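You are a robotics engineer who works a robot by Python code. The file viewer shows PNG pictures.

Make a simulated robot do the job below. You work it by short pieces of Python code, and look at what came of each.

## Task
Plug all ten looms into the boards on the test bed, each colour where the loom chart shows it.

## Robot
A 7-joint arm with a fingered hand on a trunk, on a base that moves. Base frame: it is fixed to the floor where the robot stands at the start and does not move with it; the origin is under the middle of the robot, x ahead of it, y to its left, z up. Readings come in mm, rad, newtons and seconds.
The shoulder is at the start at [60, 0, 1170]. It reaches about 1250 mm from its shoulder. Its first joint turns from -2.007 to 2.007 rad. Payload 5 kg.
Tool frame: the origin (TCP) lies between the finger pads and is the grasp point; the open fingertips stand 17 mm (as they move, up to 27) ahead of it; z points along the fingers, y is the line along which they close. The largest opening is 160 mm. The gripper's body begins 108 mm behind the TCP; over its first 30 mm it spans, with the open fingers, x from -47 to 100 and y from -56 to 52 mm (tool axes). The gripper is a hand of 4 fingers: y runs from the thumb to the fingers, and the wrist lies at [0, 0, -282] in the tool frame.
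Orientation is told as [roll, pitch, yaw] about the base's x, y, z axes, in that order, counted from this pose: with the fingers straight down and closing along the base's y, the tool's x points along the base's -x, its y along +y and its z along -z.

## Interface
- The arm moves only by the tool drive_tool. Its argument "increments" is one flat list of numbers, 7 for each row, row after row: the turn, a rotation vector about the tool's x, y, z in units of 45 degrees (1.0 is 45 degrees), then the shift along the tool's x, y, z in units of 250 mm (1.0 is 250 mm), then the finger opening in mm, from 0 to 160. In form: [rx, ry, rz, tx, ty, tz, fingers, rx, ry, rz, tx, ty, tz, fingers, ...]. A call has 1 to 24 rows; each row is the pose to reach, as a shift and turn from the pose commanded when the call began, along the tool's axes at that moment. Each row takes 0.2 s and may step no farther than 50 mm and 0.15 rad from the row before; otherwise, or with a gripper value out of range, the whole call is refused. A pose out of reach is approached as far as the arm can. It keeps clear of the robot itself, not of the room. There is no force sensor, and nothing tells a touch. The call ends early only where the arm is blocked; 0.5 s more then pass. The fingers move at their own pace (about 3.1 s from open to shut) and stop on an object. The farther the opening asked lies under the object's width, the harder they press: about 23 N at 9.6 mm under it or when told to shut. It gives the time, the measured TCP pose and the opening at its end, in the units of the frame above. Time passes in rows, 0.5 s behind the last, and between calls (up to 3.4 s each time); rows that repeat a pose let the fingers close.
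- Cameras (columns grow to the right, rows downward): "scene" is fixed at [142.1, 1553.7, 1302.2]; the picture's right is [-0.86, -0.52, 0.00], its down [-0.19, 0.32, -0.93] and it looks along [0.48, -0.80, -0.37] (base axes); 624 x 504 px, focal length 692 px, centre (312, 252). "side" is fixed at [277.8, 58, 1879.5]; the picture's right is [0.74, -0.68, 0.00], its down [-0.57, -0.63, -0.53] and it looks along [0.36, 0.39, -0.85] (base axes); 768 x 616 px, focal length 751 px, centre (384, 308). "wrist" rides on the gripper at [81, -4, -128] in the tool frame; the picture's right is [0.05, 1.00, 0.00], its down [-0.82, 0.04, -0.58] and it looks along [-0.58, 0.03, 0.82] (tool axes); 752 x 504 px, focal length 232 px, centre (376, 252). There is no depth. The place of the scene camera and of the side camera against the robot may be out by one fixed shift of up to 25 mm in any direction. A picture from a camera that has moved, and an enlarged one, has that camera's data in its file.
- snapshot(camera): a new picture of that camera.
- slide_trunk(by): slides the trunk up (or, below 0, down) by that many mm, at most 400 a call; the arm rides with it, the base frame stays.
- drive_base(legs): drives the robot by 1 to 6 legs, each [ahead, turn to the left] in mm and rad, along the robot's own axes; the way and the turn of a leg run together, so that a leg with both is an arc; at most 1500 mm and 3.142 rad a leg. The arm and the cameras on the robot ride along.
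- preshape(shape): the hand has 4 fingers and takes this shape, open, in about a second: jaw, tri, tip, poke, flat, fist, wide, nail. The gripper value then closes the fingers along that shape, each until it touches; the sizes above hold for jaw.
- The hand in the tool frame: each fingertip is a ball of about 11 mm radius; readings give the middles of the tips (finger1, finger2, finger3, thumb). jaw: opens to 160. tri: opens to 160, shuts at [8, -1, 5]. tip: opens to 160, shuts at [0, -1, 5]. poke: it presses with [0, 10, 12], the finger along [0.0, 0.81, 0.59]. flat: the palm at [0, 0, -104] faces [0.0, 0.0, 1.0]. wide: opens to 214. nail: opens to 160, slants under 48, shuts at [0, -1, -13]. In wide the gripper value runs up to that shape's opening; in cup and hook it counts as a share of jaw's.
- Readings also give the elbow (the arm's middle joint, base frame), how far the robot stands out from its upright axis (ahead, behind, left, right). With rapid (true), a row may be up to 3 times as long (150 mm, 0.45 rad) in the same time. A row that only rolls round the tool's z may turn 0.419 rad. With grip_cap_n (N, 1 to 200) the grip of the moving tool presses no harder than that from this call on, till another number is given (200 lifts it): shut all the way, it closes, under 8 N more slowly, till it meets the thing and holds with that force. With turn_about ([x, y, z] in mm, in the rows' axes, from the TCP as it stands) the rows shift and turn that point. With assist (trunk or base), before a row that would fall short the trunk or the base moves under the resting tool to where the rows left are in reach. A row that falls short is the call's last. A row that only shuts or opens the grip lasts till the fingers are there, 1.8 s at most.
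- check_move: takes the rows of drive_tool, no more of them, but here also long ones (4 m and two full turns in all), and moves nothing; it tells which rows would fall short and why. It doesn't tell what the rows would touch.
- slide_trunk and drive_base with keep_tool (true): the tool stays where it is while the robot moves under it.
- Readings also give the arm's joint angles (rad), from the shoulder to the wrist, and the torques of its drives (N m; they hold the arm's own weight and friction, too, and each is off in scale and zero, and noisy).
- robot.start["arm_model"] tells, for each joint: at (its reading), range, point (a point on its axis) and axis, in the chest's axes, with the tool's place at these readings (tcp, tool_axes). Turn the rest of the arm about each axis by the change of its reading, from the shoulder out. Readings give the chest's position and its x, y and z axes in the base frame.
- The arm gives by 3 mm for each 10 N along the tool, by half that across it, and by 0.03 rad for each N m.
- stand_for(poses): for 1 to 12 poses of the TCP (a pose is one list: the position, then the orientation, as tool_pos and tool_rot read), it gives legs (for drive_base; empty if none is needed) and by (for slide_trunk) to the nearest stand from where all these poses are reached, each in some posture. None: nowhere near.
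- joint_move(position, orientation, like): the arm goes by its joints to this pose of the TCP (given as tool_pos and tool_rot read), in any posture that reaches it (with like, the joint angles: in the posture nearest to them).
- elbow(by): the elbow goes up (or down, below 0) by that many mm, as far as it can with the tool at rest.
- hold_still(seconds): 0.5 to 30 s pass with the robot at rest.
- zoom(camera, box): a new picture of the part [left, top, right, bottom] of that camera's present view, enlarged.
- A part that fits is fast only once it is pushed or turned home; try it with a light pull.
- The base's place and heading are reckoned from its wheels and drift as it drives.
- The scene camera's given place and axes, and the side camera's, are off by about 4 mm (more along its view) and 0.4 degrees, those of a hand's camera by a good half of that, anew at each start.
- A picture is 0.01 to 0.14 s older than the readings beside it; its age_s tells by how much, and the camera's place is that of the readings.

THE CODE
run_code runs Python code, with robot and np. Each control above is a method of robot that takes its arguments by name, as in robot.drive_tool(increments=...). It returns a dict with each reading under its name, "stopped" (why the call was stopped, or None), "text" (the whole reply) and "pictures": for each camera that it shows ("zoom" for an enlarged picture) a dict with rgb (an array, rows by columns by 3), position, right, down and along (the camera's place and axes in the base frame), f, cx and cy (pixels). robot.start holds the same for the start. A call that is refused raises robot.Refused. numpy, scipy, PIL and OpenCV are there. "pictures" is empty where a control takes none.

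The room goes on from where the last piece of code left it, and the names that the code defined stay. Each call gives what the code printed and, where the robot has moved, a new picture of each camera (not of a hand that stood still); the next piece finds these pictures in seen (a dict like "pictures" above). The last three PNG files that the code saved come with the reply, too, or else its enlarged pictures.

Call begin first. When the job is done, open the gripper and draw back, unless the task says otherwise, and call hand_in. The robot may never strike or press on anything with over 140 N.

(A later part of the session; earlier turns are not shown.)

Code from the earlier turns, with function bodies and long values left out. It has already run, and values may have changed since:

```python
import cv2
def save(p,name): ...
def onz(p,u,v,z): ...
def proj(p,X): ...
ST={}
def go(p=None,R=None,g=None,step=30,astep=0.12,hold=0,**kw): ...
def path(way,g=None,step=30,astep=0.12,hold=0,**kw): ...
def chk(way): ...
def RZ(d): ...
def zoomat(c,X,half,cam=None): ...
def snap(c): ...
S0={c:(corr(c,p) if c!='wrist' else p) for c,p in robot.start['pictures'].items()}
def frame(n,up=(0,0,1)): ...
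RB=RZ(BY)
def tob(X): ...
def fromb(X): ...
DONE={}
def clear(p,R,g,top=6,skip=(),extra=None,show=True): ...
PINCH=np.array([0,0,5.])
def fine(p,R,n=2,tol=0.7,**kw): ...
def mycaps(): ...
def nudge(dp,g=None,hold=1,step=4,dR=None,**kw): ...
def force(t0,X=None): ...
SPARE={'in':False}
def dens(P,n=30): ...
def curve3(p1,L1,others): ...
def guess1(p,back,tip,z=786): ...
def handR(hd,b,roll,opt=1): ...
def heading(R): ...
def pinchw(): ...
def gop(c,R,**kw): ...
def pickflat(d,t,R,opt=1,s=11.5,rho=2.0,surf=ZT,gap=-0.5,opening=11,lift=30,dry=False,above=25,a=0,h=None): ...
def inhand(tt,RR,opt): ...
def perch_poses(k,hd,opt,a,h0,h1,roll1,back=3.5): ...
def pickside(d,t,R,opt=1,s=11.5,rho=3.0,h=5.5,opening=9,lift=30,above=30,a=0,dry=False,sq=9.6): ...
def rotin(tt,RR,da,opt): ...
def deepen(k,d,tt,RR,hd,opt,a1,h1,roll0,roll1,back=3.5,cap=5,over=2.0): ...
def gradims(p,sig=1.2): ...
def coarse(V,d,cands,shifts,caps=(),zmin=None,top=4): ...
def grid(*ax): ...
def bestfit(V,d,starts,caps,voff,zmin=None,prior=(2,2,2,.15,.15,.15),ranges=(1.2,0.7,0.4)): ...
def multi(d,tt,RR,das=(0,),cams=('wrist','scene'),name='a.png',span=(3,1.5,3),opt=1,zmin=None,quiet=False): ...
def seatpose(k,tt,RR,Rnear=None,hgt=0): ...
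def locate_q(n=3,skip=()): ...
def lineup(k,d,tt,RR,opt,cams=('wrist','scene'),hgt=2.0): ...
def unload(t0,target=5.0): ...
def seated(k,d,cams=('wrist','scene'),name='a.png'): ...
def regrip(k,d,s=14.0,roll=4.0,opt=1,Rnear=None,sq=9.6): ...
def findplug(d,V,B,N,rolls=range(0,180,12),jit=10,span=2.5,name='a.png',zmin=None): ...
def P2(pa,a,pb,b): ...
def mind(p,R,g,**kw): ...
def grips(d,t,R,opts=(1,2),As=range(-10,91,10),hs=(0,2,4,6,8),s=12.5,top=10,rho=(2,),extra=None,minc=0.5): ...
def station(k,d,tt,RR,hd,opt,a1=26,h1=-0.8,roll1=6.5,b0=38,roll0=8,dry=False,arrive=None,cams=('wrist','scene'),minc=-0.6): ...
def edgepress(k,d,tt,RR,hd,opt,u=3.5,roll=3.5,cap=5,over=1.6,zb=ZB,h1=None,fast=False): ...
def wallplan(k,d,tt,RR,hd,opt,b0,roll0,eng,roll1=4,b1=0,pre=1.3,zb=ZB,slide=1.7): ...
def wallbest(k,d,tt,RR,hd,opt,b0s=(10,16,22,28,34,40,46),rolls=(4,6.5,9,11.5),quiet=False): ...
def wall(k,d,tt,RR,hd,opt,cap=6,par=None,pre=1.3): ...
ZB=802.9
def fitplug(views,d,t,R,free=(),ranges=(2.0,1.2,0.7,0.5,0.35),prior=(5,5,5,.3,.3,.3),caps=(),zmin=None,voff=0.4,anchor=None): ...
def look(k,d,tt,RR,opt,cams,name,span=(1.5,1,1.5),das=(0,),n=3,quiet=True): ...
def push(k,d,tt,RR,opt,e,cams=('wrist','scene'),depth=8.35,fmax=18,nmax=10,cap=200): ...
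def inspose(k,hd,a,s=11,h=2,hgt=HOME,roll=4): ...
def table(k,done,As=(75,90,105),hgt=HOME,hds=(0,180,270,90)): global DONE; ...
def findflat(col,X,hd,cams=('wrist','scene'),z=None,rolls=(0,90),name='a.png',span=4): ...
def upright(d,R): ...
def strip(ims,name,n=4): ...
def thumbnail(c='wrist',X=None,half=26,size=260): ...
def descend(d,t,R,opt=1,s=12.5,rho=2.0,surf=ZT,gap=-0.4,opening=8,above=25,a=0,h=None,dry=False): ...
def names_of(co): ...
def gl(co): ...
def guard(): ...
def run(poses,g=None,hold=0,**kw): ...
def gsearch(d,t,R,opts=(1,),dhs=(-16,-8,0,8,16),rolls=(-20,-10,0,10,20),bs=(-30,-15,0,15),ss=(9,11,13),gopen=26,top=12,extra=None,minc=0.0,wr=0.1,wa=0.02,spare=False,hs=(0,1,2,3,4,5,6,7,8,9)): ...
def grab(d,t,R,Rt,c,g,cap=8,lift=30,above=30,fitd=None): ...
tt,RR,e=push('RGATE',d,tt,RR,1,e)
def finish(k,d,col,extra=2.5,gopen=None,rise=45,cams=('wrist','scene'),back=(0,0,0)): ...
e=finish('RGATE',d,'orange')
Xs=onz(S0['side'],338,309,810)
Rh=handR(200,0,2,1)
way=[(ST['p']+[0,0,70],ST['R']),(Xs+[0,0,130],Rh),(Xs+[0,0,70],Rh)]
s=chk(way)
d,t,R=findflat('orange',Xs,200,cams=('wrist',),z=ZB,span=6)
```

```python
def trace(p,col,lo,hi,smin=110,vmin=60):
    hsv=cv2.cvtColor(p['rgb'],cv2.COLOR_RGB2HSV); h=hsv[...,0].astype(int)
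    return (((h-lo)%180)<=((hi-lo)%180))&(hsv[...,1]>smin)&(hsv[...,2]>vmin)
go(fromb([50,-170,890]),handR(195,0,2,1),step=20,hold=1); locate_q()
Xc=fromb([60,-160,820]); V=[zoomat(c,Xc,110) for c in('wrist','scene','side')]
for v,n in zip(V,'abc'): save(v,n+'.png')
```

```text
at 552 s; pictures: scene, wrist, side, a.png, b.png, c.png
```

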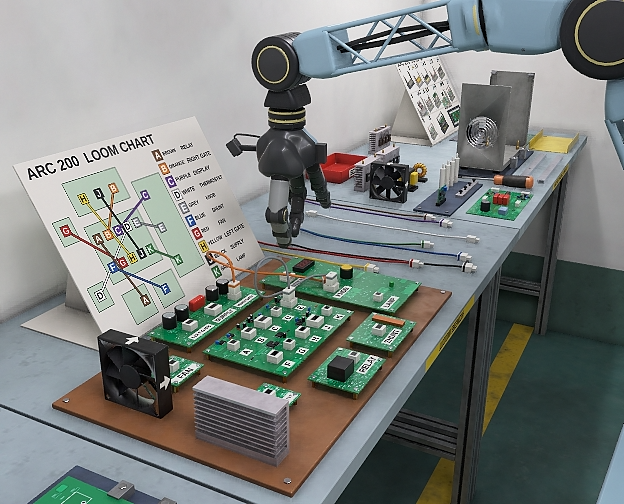

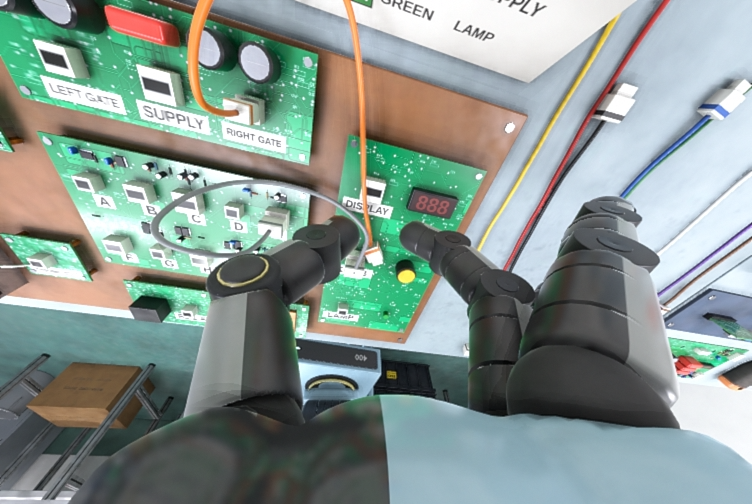

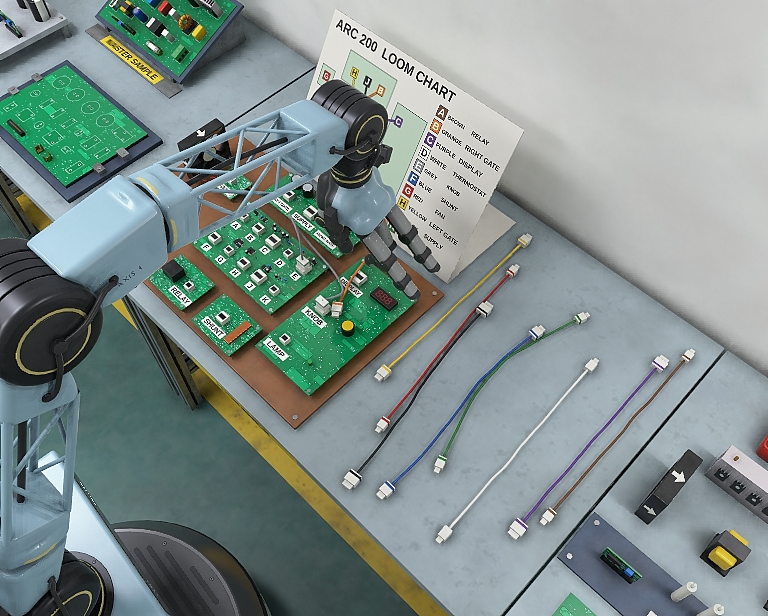

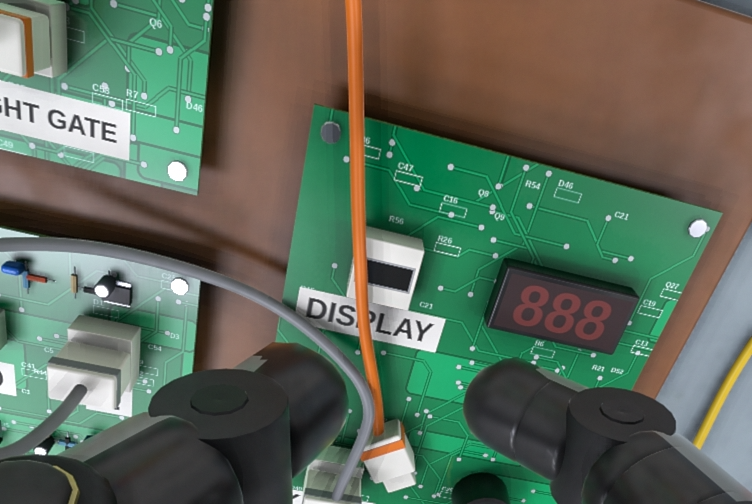

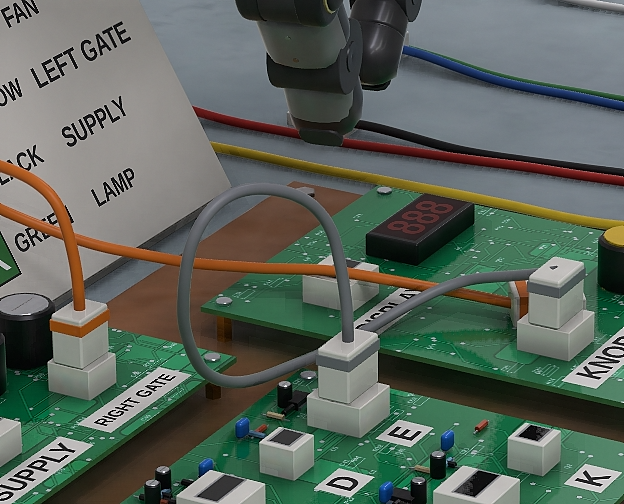

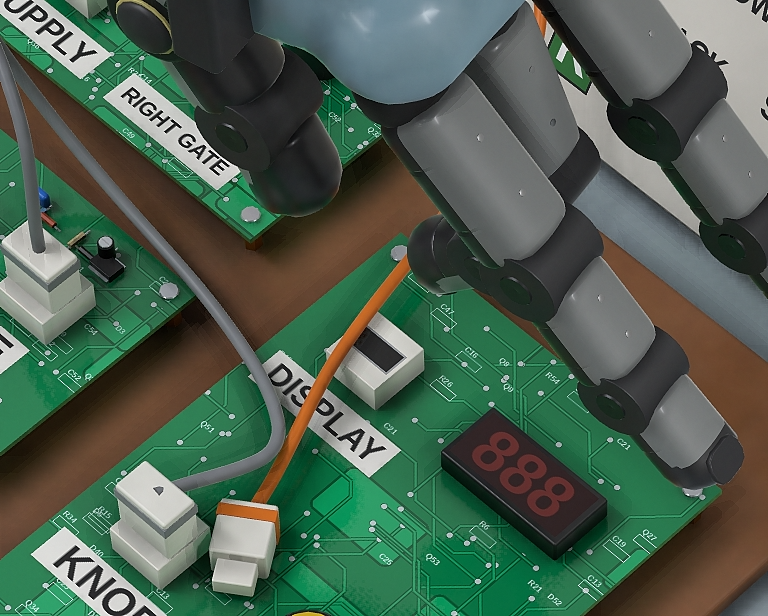

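```python
Lw=[(354,0),(356,100),(357,180),(360,260),(364,330),(372,380),(378,430)]
Ls=[(0,210),(60,238),(130,253),(200,264),(270,268),(330,271),(400,282),(460,293),(515,301)]
C=curve3(V[0],Lw,[(V[1],Ls)]); print(np.c_[tob(C[:,:3]),C[:,3]].round(1))
for i in (1,2):
    c=C[i,:3]; hd=heading(frame(C[i+1,:3]-C[i-1,:3])); Rt=handR(hd,0,3,1); print(hd)
    SPARE['in']=False; clear(c-Rt@PINCH,Rt,16); SPARE['in']=True; clear(c-Rt@PINCH,Rt,2)
```

```text
[[ 118.3 -140.8  814.     0. ]
 [  96.5 -146.   813.     0. ]
 [  76.7 -150.5  814.     0.1]
 [  54.7 -156.2  815.5    0.3]
 [  32.  -162.5  814.5    0.2]
 [  12.8 -169.5  811.5    0. ]
 [  -8.2 -176.6  809.5    0.3]]
-163.15964680563766
[(3.4, 'dispb', 'ttip'), (4.1, 'dispb', 'fnail'), (4.4, 'dispb', 'ftip'), (10.4, 'bed', 'tnail'), (11.5, 'supb', 'ttip'), (12.4, 'bed', 'fnail')]
[(0.1, 'dispb', 'ttip'), (2.5, 'dispb', 'fnail'), (3.0, 'dispb', 'ftip'), (3.5, 'dispb', 'spn-30'), (10.8, 'bed', 'tnail'), (12.0, 'bed', 'fnail')]
-162.54011047023727
[(-1.3, 'dispb', 'fnail'), (0.8, 'dispb', 'ftip'), (1.1, 'dispb', 'ttip'), (10.1, 'sDISPLAY', 'ftip'), (11.4, 'bed', 'tnail'), (13.4, 'bed', 'fnail')]
[(-1.7, 'dispb', 'fnail'), (-0.3, 'dispb', 'ttip'), (-0.2, 'dispb', 'tnail'), (0.5, 'dispb', 'ftip'), (1.1, 'disp', 'sp-30'), (8.4, 'sDISPLAY', 'ftip')]
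at 552 s; pictures: none, as the robot has not moved
```

```python
c=fromb([104,-144.3,812.8]); Rt=handR(197,0,3,1); SPARE['in']=False; clear(c-Rt@PINCH,Rt,16); SPARE['in']=True; clear(c-Rt@PINCH,Rt,2); SPARE['in']=False
gop(c+[0,0,45],Rt,g=18,step=20,hold=0); gop(c+[0,0,16],Rt,step=8,hold=1); locate_q(); w=snap('wrist'); ow=w['tp']-ST['p']; print(ow)
gop(c-ow,Rt,step=5,hold=0); nudge([0,0,0],g=0,hold=3,grip_cap_n=10); print(ST['r']['grip_width']); SPARE['in']=True
ims=[thumbnail('wrist',size=400)]
P1=ST['p']; Rn=RZ(4)@Rt
path([(P1+RB@[0,-8,10],Rn),(P1+RB@[0,-16,30],Rn),(P1+RB@[-25,-25,90],Rt)],step=8,hold=2); print(ST['r']['grip_width'])
ims+=[thumbnail('scene',X=fromb([20,-190,860]),half=90,size=400),thumbnail('side',X=fromb([0,-190,850]),half=90,size=400)]; strip(ims,'a.png',3)
```

```text
[(7.0, 'dispb', 'ttip'), (10.0, 'supb', 'ttip'), (10.2, 'bed', 'tnail'), (12.2, 'bed', 'fnail'), (12.9, 'bed', 'ttip'), (17.3, 'chart', 'sp30')]
[(4.5, 'dispb', 'spn-30'), (4.5, 'dispb', 'ttip'), (6.4, 'dispb', 'sp-30'), (7.2, 'dispb', 'tnail'), (10.0, 'chart', 'spn30'), (10.6, 'bed', 'tnail')]
[ 0.07 -0.88 -0.15]
0.0
0.0
at 562 s; pictures: scene, wrist, side, a.png
```

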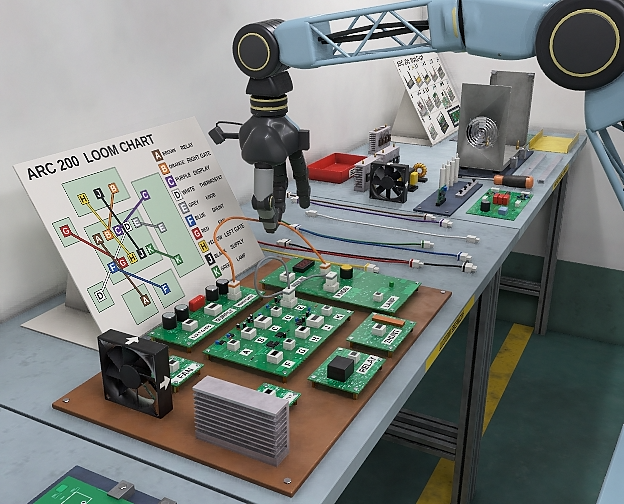

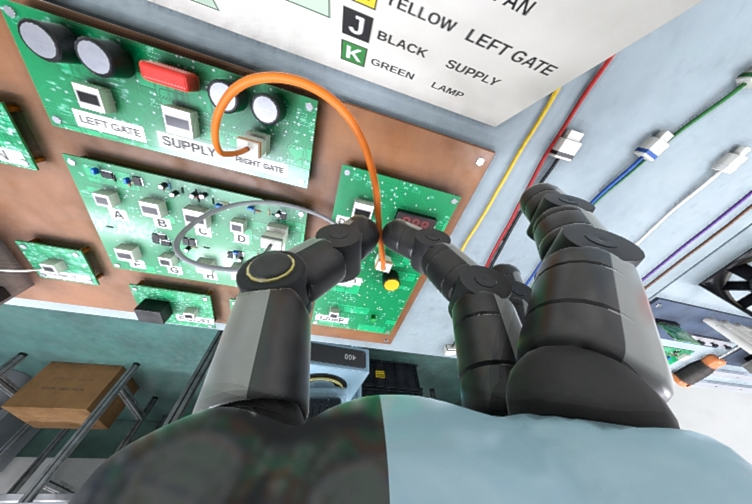

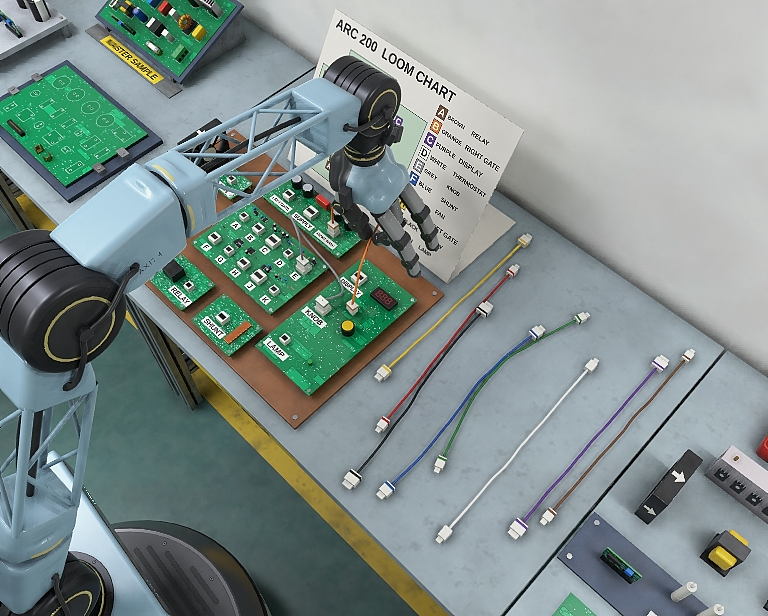

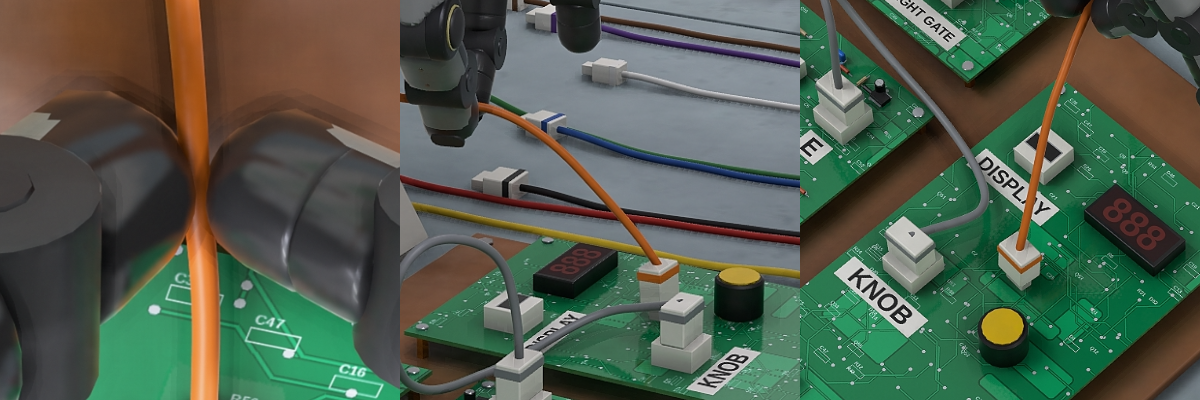

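```python
way=[(fromb([70,-172,935]),Rt),(fromb([-5,-182,935]),Rt),(fromb([-8,-182,900]),Rt),(fromb([12,-182,872]),Rt),(fromb([28,-182,852]),Rt)]
way=[(c_-R_@PINCH,R_) for c_,R_ in way]
path(way,step=9,hold=1)
ims=[thumbnail('scene',X=fromb([-40,-190,830]),half=90,size=400)]
nudge([0,0,0],g=24,hold=4,grip_cap_n=200); SPARE['in']=False
nudge([0,0,45],step=10,hold=0)
go(fromb([-70,-205,885]),handR(197,0,2,1),step=20,hold=1); locate_q()
ims+=[thumbnail('scene',X=fromb([-40,-190,830]),half=90,size=400),thumbnail('wrist',X=fromb([-60,-200,810]),half=70,size=400)]; strip(ims,'a.png',3)
```

```text
at 573 s; pictures: scene, wrist, side, a.png
```

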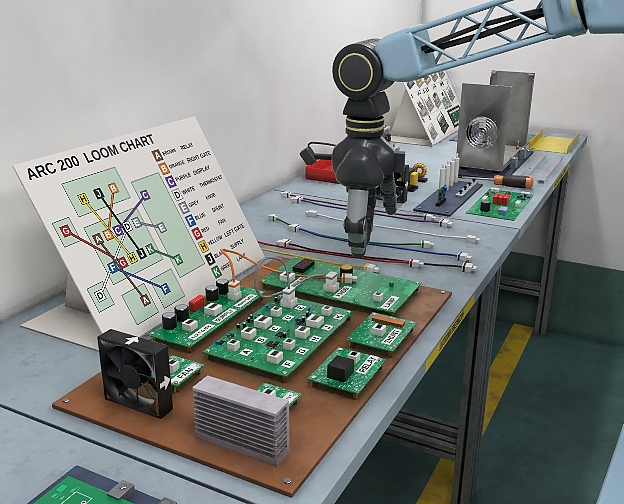

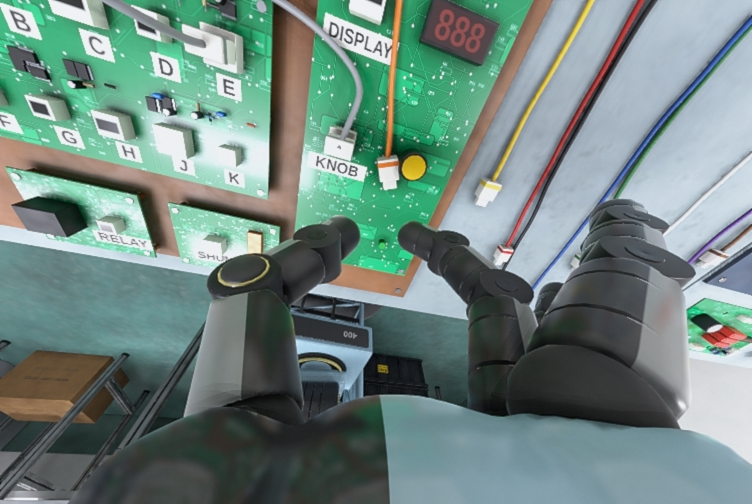

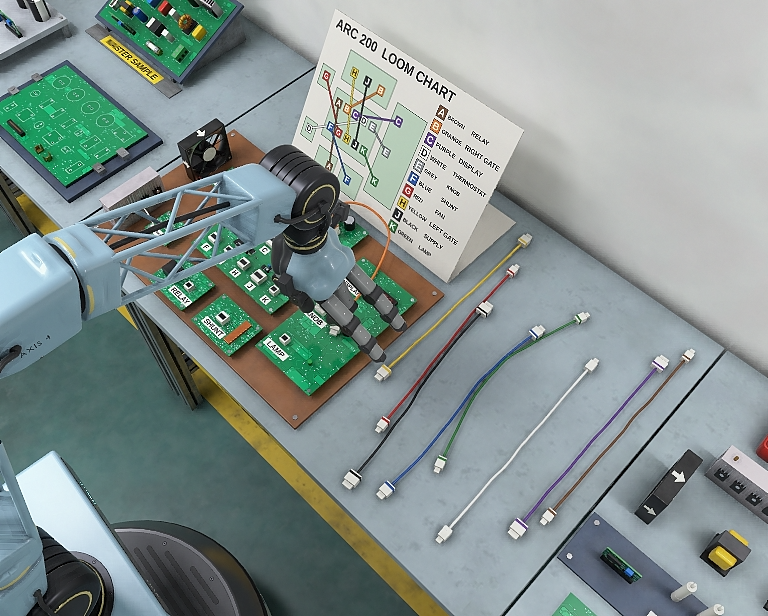

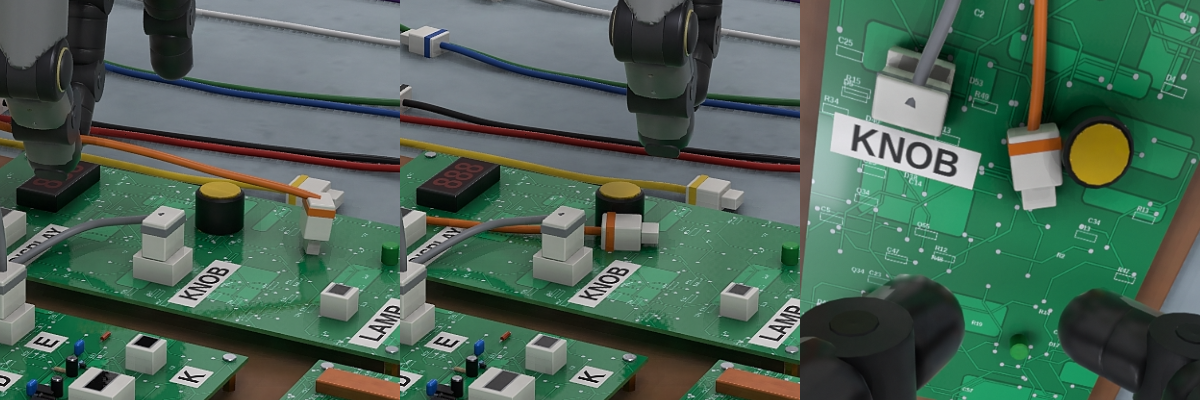

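```python
HUE={'orange':(5,18),'yellow':(20,34),'red':(172,4),'blue':(100,122),'purple':(125,150),'green':(50,80),'brown':(3,16)}
def cable3(col,X0,dirn,cams=('wrist','scene'),half=60,rad=22,ks=(-15,0,15),smin=140,name='a.png'):
    """cable centre in planes across dirn near X0, by colour masks of two or three cameras"""
    V=[zoomat(c,X0,half) for c in cams]; F=frame(dirn); D=[]
    for p in V:
        m=trace(p,col,*HUE[col],smin=smin).astype(np.uint8)
        D.append(cv2.distanceTransform(m,cv2.DIST_L2,3)-cv2.distanceTransform(1-m,cv2.DIST_L2,3))
    g_=np.arange(-rad,rad+.1,0.5); U,W_=np.meshgrid(g_,g_); out=[]
    for k in ks:
        X=X0+F[:,0]*k+U.reshape(-1,1)*F[:,1]+W_.reshape(-1,1)*F[:,2]; sc=[]
        for p,Dm in zip(V,D):
            u=proj(p,X); H_,Wd=Dm.shape; sc.append(Dm[np.clip(u[:,1],0,H_-1).astype(int),np.clip(u[:,0],0,Wd-1).astype(int)]*((X-p['position'])@p['along'])/p['f'])
        s_=np.sum(sc,0); i=s_.argmax(); out.append(np.r_[X[i],np.min(sc,0)[i]])
    out=np.array(out); ims=[]
    for p in V:
        im=p['rgb'].copy()
        for u in proj(p,out[:,:3]): cv2.circle(im,(int(u[0]),int(u[1])),4,(0,255,255),-1)
        ims.append(cv2.resize(im,(500,400)))
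    if name: save(np.hstack(ims),name)
    print(np.c_[tob(out[:,:3]),out[:,3]].round(1)); return out[:,:3]
go(fromb([75,-175,880]),handR(192,0,2,1),step=25,hold=1); locate_q()
C=cable3('orange',fromb([104,-170,815]),RZ(192)[:,0],rad=28)
```

```text
[[ 118.3 -163.9  822.     1.9]
 [ 103.9 -169.   815.     1.9]
 [  89.4 -174.1  810.5    1.8]]
at 575 s; pictures: scene, wrist, side, a.png
```

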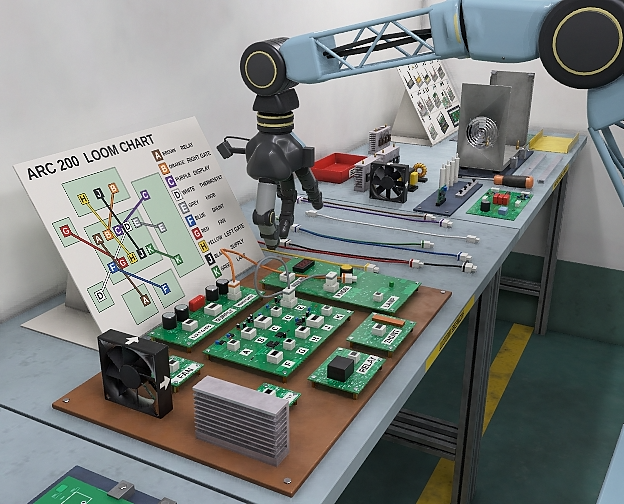

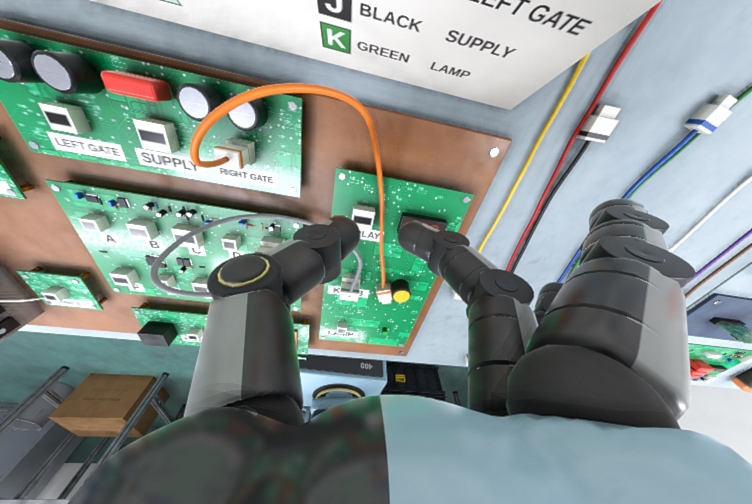

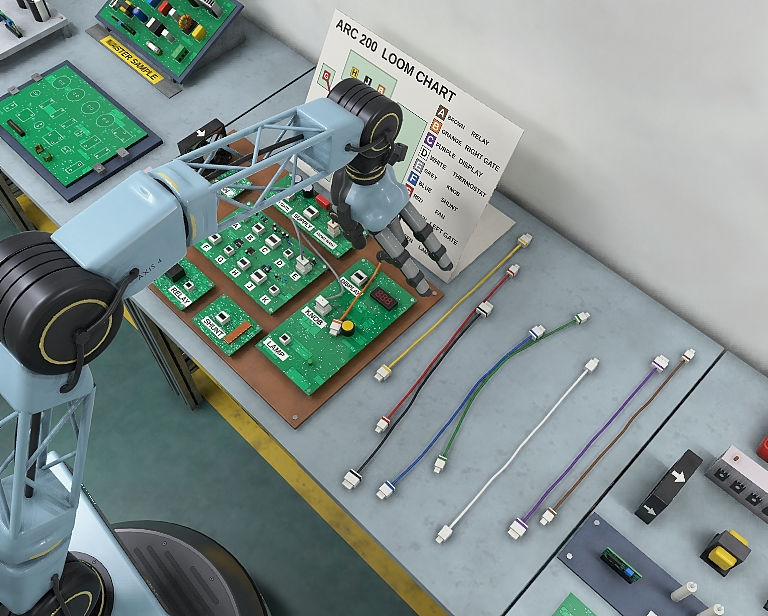

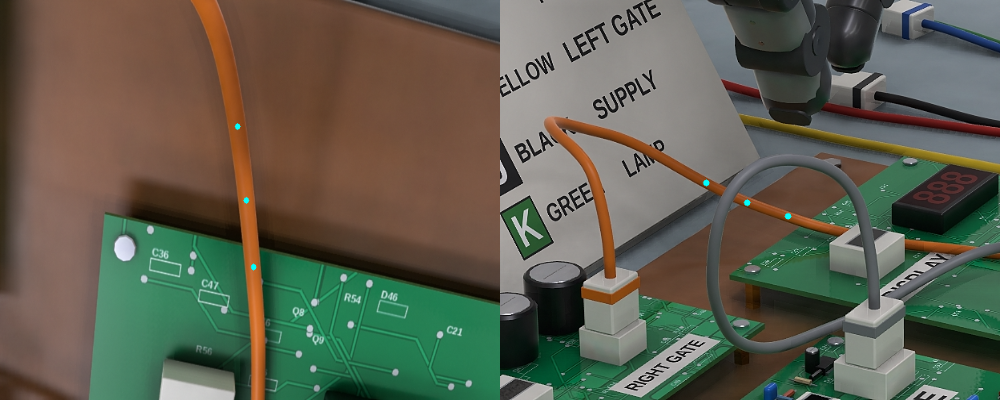

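```python
def pinchcable(c,Rt,g=18,above=45):
    SPARE['in']=False; m=clear(c-Rt@PINCH,Rt,g,top=3); assert m[0][0]>-0.5
    gop(c+[0,0,above],Rt,g=g,step=25,hold=0,grip_cap_n=200); gop(c+[0,0,16],Rt,step=8,hold=1); locate_q(); w=snap('wrist'); ow=w['tp']-ST['p']
    gop(c-ow-[0,0,0.5],Rt,step=5,hold=0); nudge([0,0,0],g=0,hold=2,grip_cap_n=10); SPARE['in']=True
Rt=handR(195,0,3,1); c=C[1]*0.8+C[0]*0.2
SPARE['in']=True; clear(c-Rt@PINCH,Rt,2,top=3)
pinchcable(c,Rt)
Rn=handR(200,0,3,1)
path([(c+[0,0,25]-Rt@PINCH,Rt),(fromb([95,-180,900])-Rt@PINCH,Rt),(fromb([90,-195,955])-Rn@PINCH,Rn)],step=9,hold=4)
Xd=fromb([10,-220,835]); V=[zoomat(c_,Xd,60) for c_ in('scene','side')]
save(np.hstack([cv2.resize(v['rgb'],(624,504)) for v in V]),'a.png')
```

```text
[(6.4, 'dispb', 'tnail'), (8.2, 'dispb', 'ttip'), (12.3, 'chart', 'spn30')]
[(4.8, 'dispb', 'tnail'), (6.8, 'dispb', 'ttip'), (13.8, 'bed', 'tnail')]
at 584 s; pictures: scene, wrist, side, a.png
```

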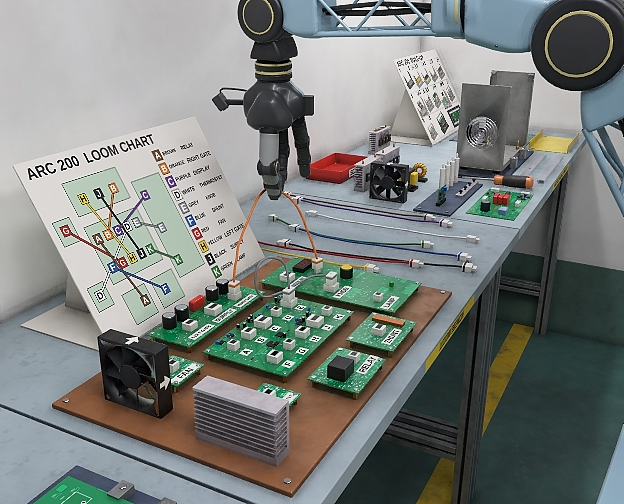

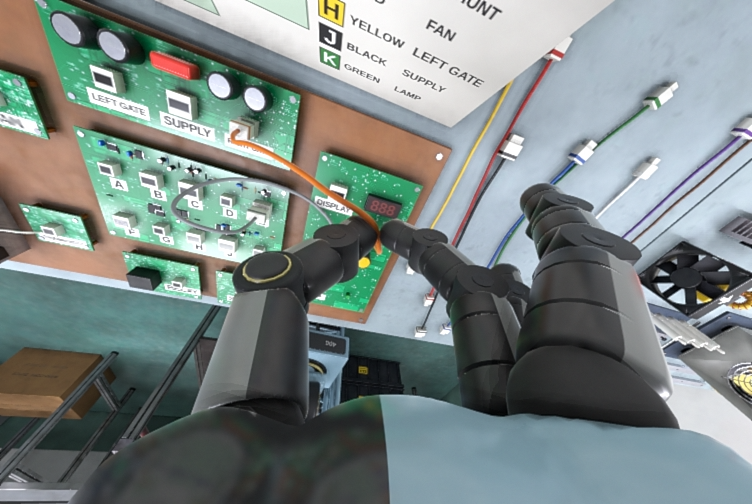

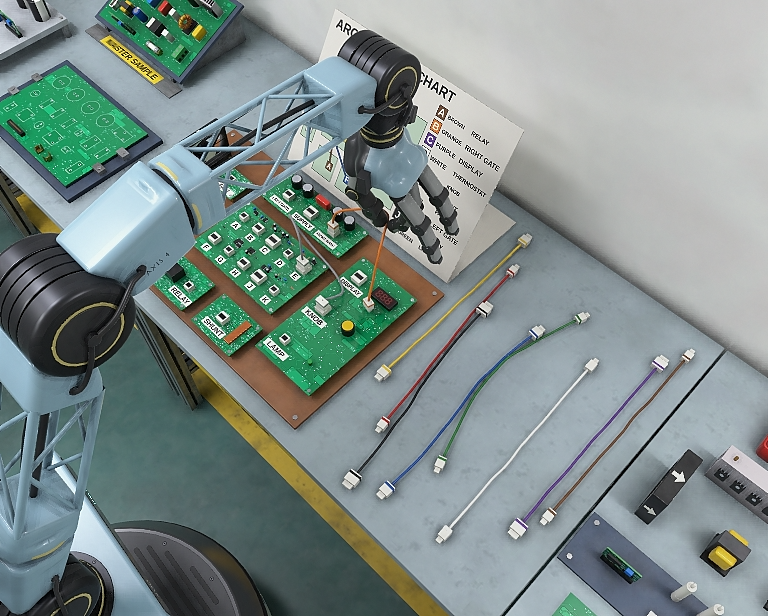

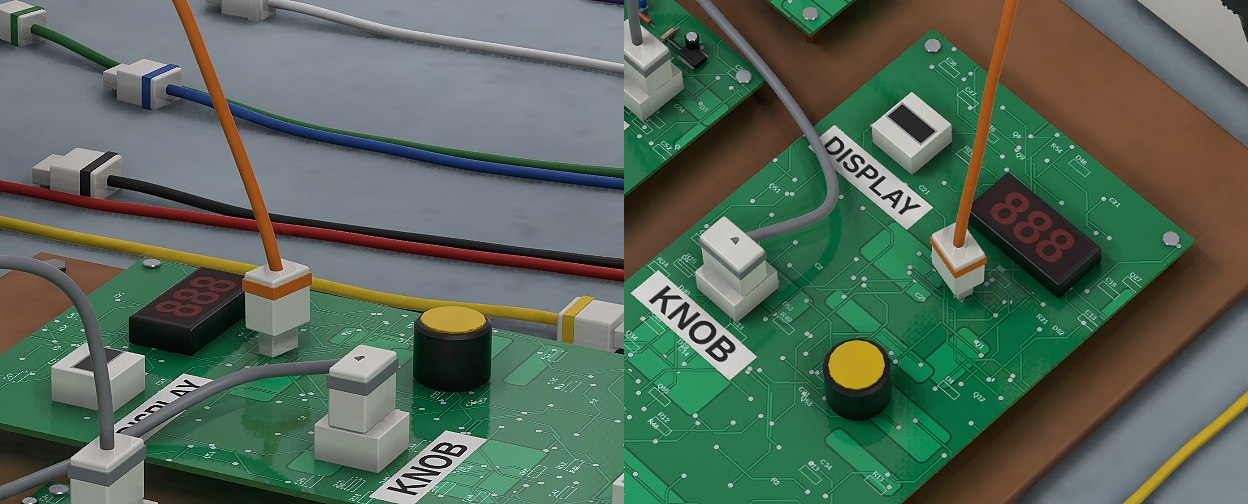

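```python
Xn=P2(V[0],(279,352),V[1],(964-624,296)) if False else None
Rf=handR(192,0,3,1); cf=fromb([126,-146,846]); SPARE['in']=True; m=clear(cf-Rf@PINCH,Rf,24,top=3); SPARE['in']=False; clear(cf-Rf@PINCH,Rf,24,top=3); assert m[0][0]>3
way=[(fromb([66,-198,955]),Rn),(fromb([64,-198,940]),Rn),(fromb([90,-180,905]),Rn),(fromb([112,-160,872]),Rf),(cf,Rf)]
path([(c_-R_@PINCH,R_) for c_,R_ in way],step=7,hold=2)
ims=[thumbnail('scene',X=fromb([20,-210,820]),half=70,size=400)]
nudge([0,0,0],g=24,hold=4,grip_cap_n=200); SPARE['in']=False
nudge([-5,0,50],step=10,hold=0)
go(fromb([15,-215,885]),handR(215,0,2,1),step=20,hold=1); locate_q()
ims+=[thumbnail('scene',X=fromb([20,-210,820]),half=70,size=400),thumbnail('wrist',X=fromb([15,-215,810]),half=60,size=400)]; strip(ims,'a.png',3)
```

```text
[(14.8, 'chart', 'spn30'), (31.2, 'supb', 'tnail'), (38.2, 'cap-70', 'ttip')]
[(23.6, 'chart', 'sp30'), (31.2, 'supb', 'tnail'), (38.2, 'cap-70', 'ttip')]
at 596 s; pictures: scene, wrist, side, a.png
```

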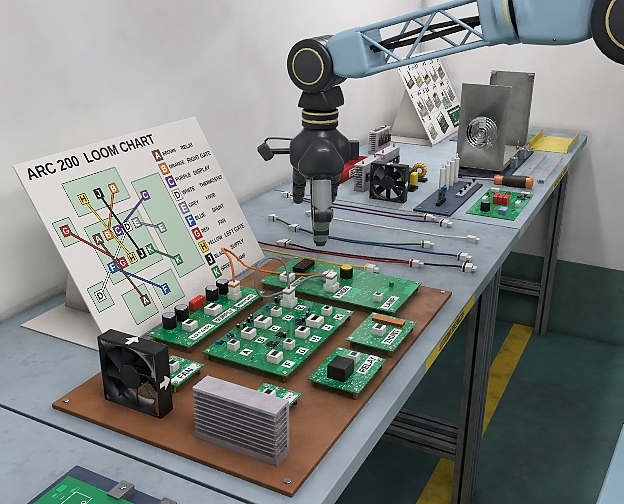

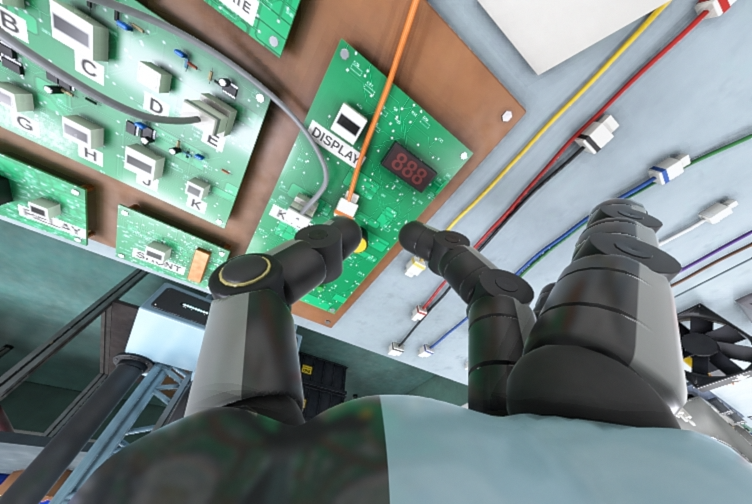

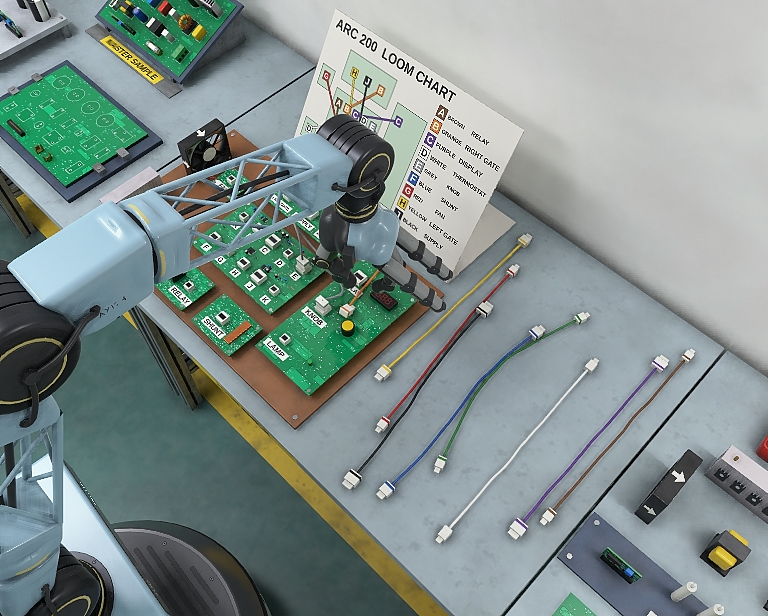

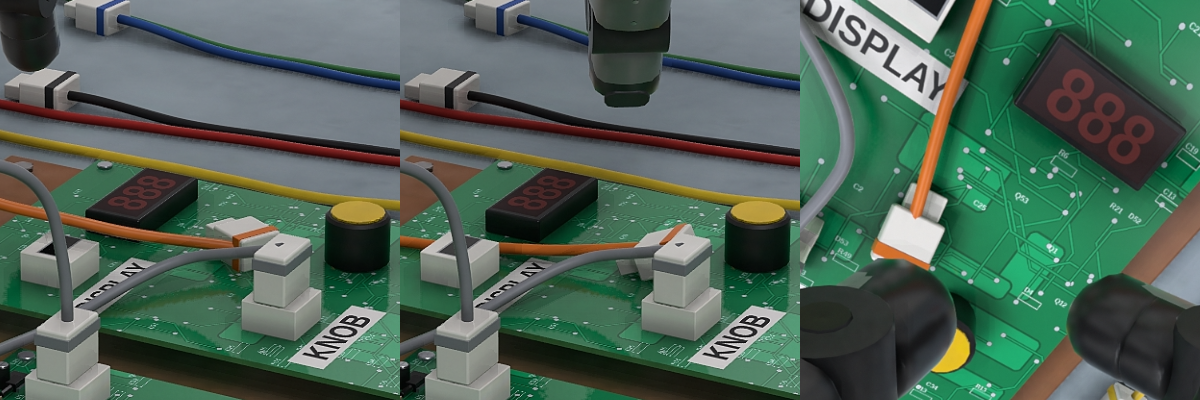

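```python
Xs=onz(S0['side'],347,311,812); print(tob(Xs))
go(Xs+[15,0,62],handR(205,0,2,1),step=20,hold=1); locate_q()
V=[zoomat(c_,Xs,30) for c_ in('wrist','scene','side')]
for v,n in zip(V,'abc'): save(v,n+'.png')
```

```text
[ -11.69 -199.85  812.  ]
at 597 s; pictures: scene, wrist, side, a.png, b.png, c.png
```

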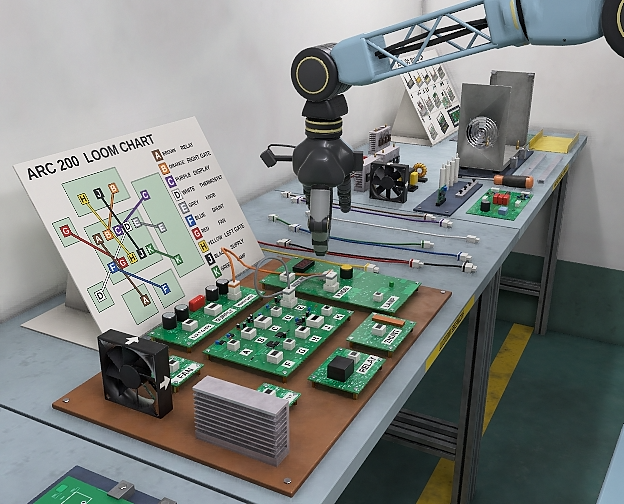

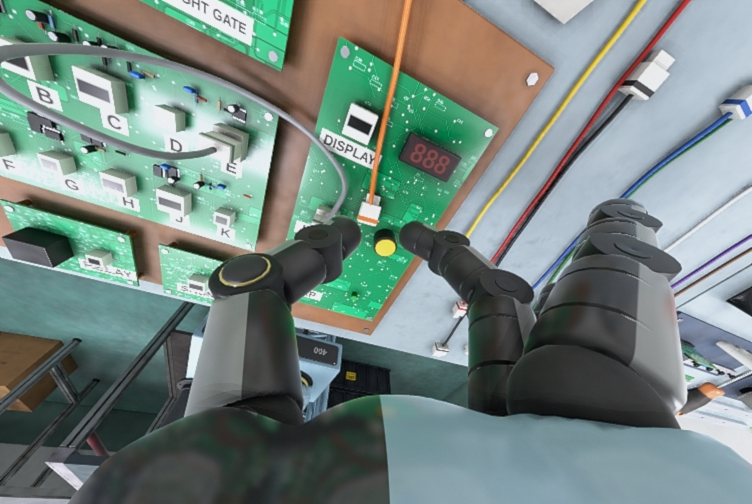

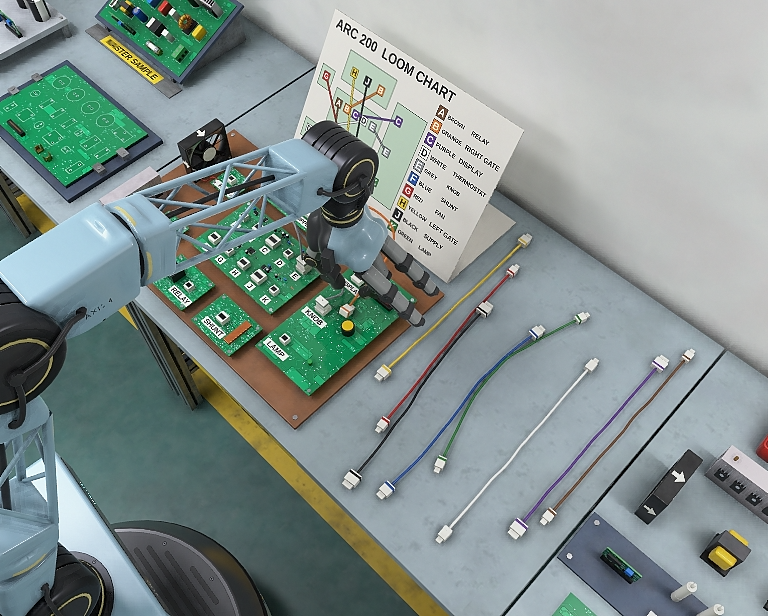

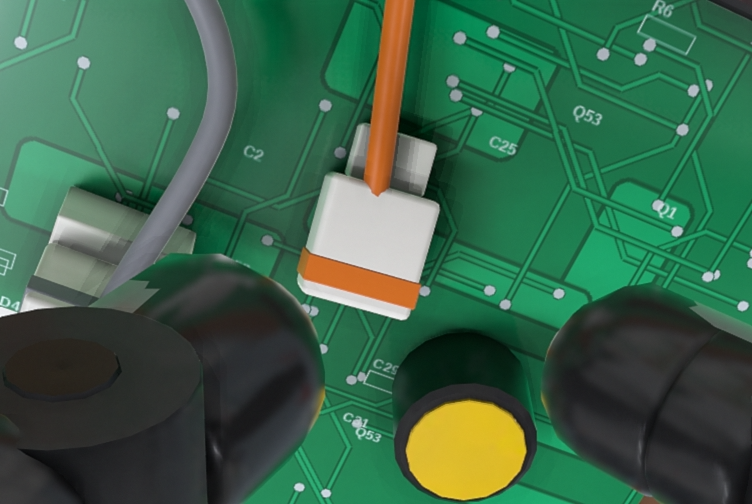

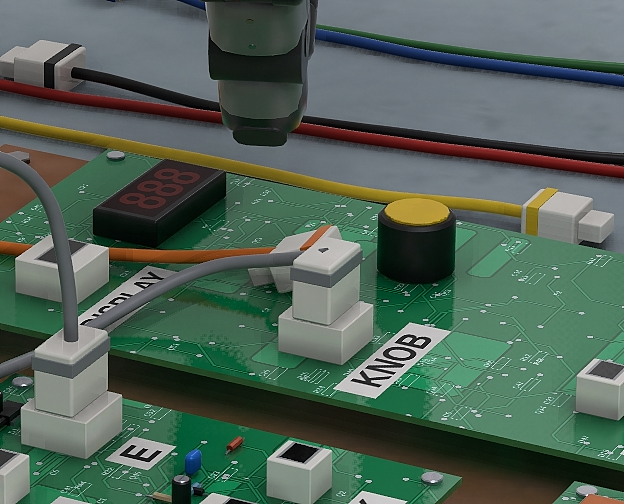

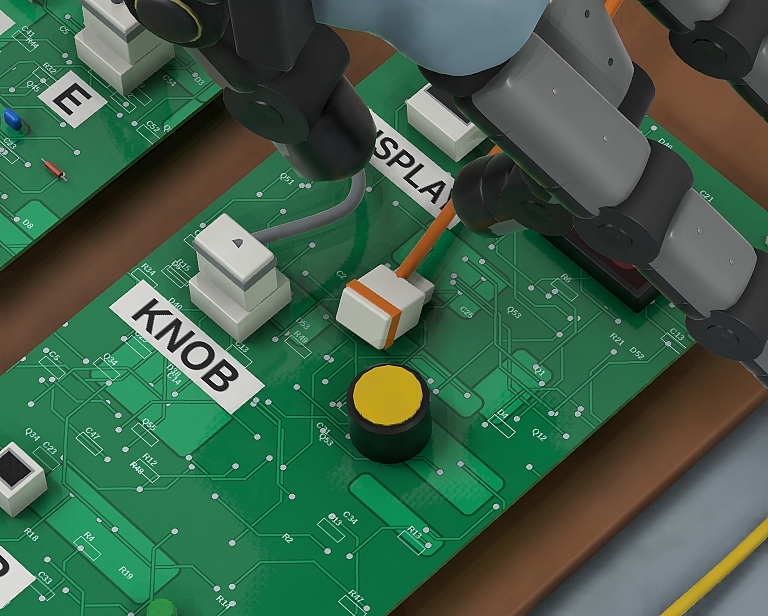

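```python
Bk=onz(V[2],363,318,815.5); Nn=onz(V[0],396,140,805.5); print(tob(Bk),tob(Nn),np.linalg.norm(Bk-Nn))
t,R=findplug(d,V,Bk,Nn,rolls=(0,12,168))
o=gsearch(d,t,R,opts=(1,2),rolls=(0,3),dhs=(-10,0,10),bs=(-10,0,10,20),ss=(8,10,12),gopen=22.5,hs=(0,1.5,3,4.5,6))
```

```text
[ -19.44 -199.71  815.5 ] [   3.24 -196.84  805.5 ] 24.94971632164069
bed [  -3.44 -197.64  807.86] heading 9 slant 22 roll 0 [0.92, 0.68, 0.94]
(6.62, 2, 0, 0, 0, 8, 6, 'mis 0 a 22', (0.1, 'pKNOB', 'tj'), (0.5, 'pKNOB', 'tj'))
at 597 s; pictures: a.png
```

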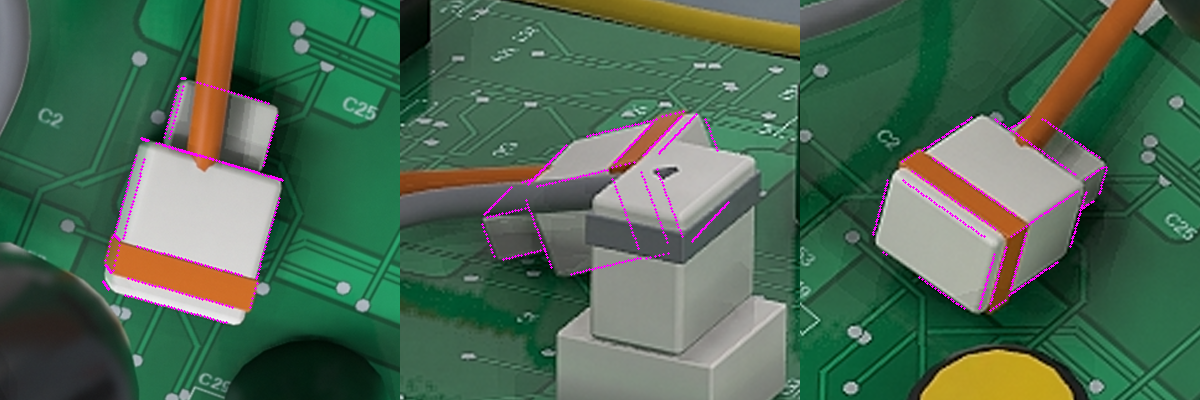

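```python
o=gsearch(d,t,R,opts=(1,2),rolls=(-4,0,4),dhs=(-12,-6,0,6),bs=(0,8,16,24),ss=(6,8,10),gopen=21.5,hs=(3,4,5,6,7),minc=0.0,top=10,wa=0.0)
for x in o[:3]:
    _,opt,dh,ro,b,s,h=x[:7]; Rt=handR(heading(R)+dh,b,ro,opt); SPARE['in']=False; clear(t-R[:,0]*s+[0,0,h]-Rt@PINCH,Rt,21.5)
```

```text
(6.84, 2, 0, -4, 0, 10, 6, 'mis 4 a 22', (0.1, 'sKNOB', 'ttip'), (0.4, 'dispb', 'fnail'))
(7.06, 2, 0, 0, 0, 8, 6, 'mis 0 a 22', (0.2, 'pKNOB', 'tj'), (0.5, 'pKNOB', 'tj'))
(7.06, 2, 0, 0, 8, 8, 6, 'mis 0 a 14', (0.0, 'dispb', 'tnail'), (0.0, 'dispb', 'tnail'))
(7.65, 2, -6, 0, 0, 8, 6, 'mis 6 a 22', (0.7, 'dispb', 'fnail'), (0.7, 'dispb', 'fnail'))
(7.65, 2, -6, 0, 8, 8, 6, 'mis 6 a 14', (0.0, 'dispb', 'tnail'), (0.0, 'dispb', 'tnail'))
(8.06, 2, 0, 0, 16, 8, 7, 'mis 0 a 6', (0.1, 'sKNOB', 'tnail'), (0.5, 'dispb', 'tnail'))
(8.44, 1, 0, 4, 0, 8, 7, 'mis 4 a 22', (0.0, 'dispb', 'tnail'), (0.3, 'dispb', 'tnail'))
(8.44, 2, 0, -4, 0, 8, 7, 'mis 4 a 22', (0.4, 'dispb', 'fnail'), (0.7, 'dispb', 'fnail'))
(8.65, 2, -6, 0, 16, 8, 7, 'mis 6 a 6', (0.5, 'dispb', 'tnail'), (0.5, 'dispb', 'tnail'))
(8.65, 2, -6, 0, 24, 8, 7, 'mis 6 a -2', (0.2, 'dispb', 'tnail'), (0.2, 'dispb', 'tnail'))
[(0.1, 'sKNOB', 'ttip'), (0.2, 'dispb', 'fnail'), (0.9, 'pKNOB', 'tj'), (1.2, 'pKNOB', 'ttip'), (1.2, 'sKNOB', 'tnail'), (1.5, 'knob', 'ftip')]
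[(0.2, 'pKNOB', 'tj'), (0.4, 'sKNOB', 'ttip'), (0.7, 'dispb', 'fnail'), (0.8, 'dispb', 'tnail'), (2.8, 'dispb', 'ftip'), (2.8, 'pKNOB', 'tmid')]
[(0.0, 'dispb', 'tnail'), (0.1, 'dispb', 'fnail'), (0.6, 'sKNOB', 'ttip'), (1.5, 'sKNOB', 'tnail'), (2.8, 'dispb', 'ftip'), (2.9, 'pKNOB', 'tj')]
at 597 s; pictures: none, as the robot has not moved
```

```python
Rt=handR(heading(R)-2,0,0,2); c=t-R[:,0]*7.8+[0,0,5.9]; SPARE['in']=False; clear(c-Rt@PINCH,Rt,21.5); SPARE['in']=True; clear(c-Rt@PINCH,Rt,14)
def grab(d,t,R,Rt,c,g,cap=8,lift=30,above=30):
    SPARE['in']=False; p=c-Rt@PINCH
    go(p+[0,0,above],Rt,g=g,step=30,hold=1,grip_cap_n=200); go(p+[0,0,17],Rt,step=8,hold=1); fine(p+[0,0,17],Rt,tol=0.8)
    fx=locate_q(); w=zoomat('wrist',t,30); _,t2,R2,q=fitplug([w],d,t,R,caps=mycaps(),prior=(2,2,2,.02,.02,.02))
    e=t2-t; al=w['along']; e-=al*(e@al); print('camera offset',e,q,fx)
    if q[0]<0.5 or np.linalg.norm(e)>3.5: e*=0
    nudge(p+e-w['tp'],step=4,hold=1)
    P0,R0_=ST['p'],ST['R']; ST['g']=0; n=int(np.ceil((g-d['W']+3)/4.5))+2
    run([(P0+R[:,0]*0.15*(i%2*2-1),R0_) for i in range(n)]+[(P0+[0,0,z],R0_) for z in (2,6,12,20,lift)],hold=0,grip_cap_n=cap)
    print('closed',ST['r']['grip_width']); SPARE['in']=True
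    return Rt.T@(t-p),Rt.T@R
tt,RR=grab(d,t,R,Rt,c,21.5,cap=10,lift=38,above=45)
tt,RR=multi(d,tt,RR,das=(-16,-8,0,8),cams=('wrist','scene'),name='a.png',span=(2,2,2),opt=2)
```

```text
[(0.5, 'dispb', 'fnail'), (0.6, 'dispb', 'tnail'), (1.2, 'pKNOB', 'tj'), (1.2, 'sKNOB', 'ttip'), (2.6, 'dispb', 'ftip'), (2.8, 'knob', 'ftip')]
[(0.5, 'dispb', 'fnail'), (0.6, 'dispb', 'tnail'), (1.5, 'pKNOB', 'tj'), (2.3, 'sKNOB', 'ttip'), (2.6, 'dispb', 'ftip'), (2.6, 'knob', 'ftip')]
camera offset [-0.05  0.05  0.03] [0.95] True
closed 9.9
bed [  -2.66 -198.61  845.49] n [ 0.93  0.09 -0.37] [0.85, 0.88] a=22.0 pinch [-10.16   0.41   4.96] y [-0.03 -1.    0.02] g 9.9
at 606 s; pictures: scene, wrist, side, a.png
```

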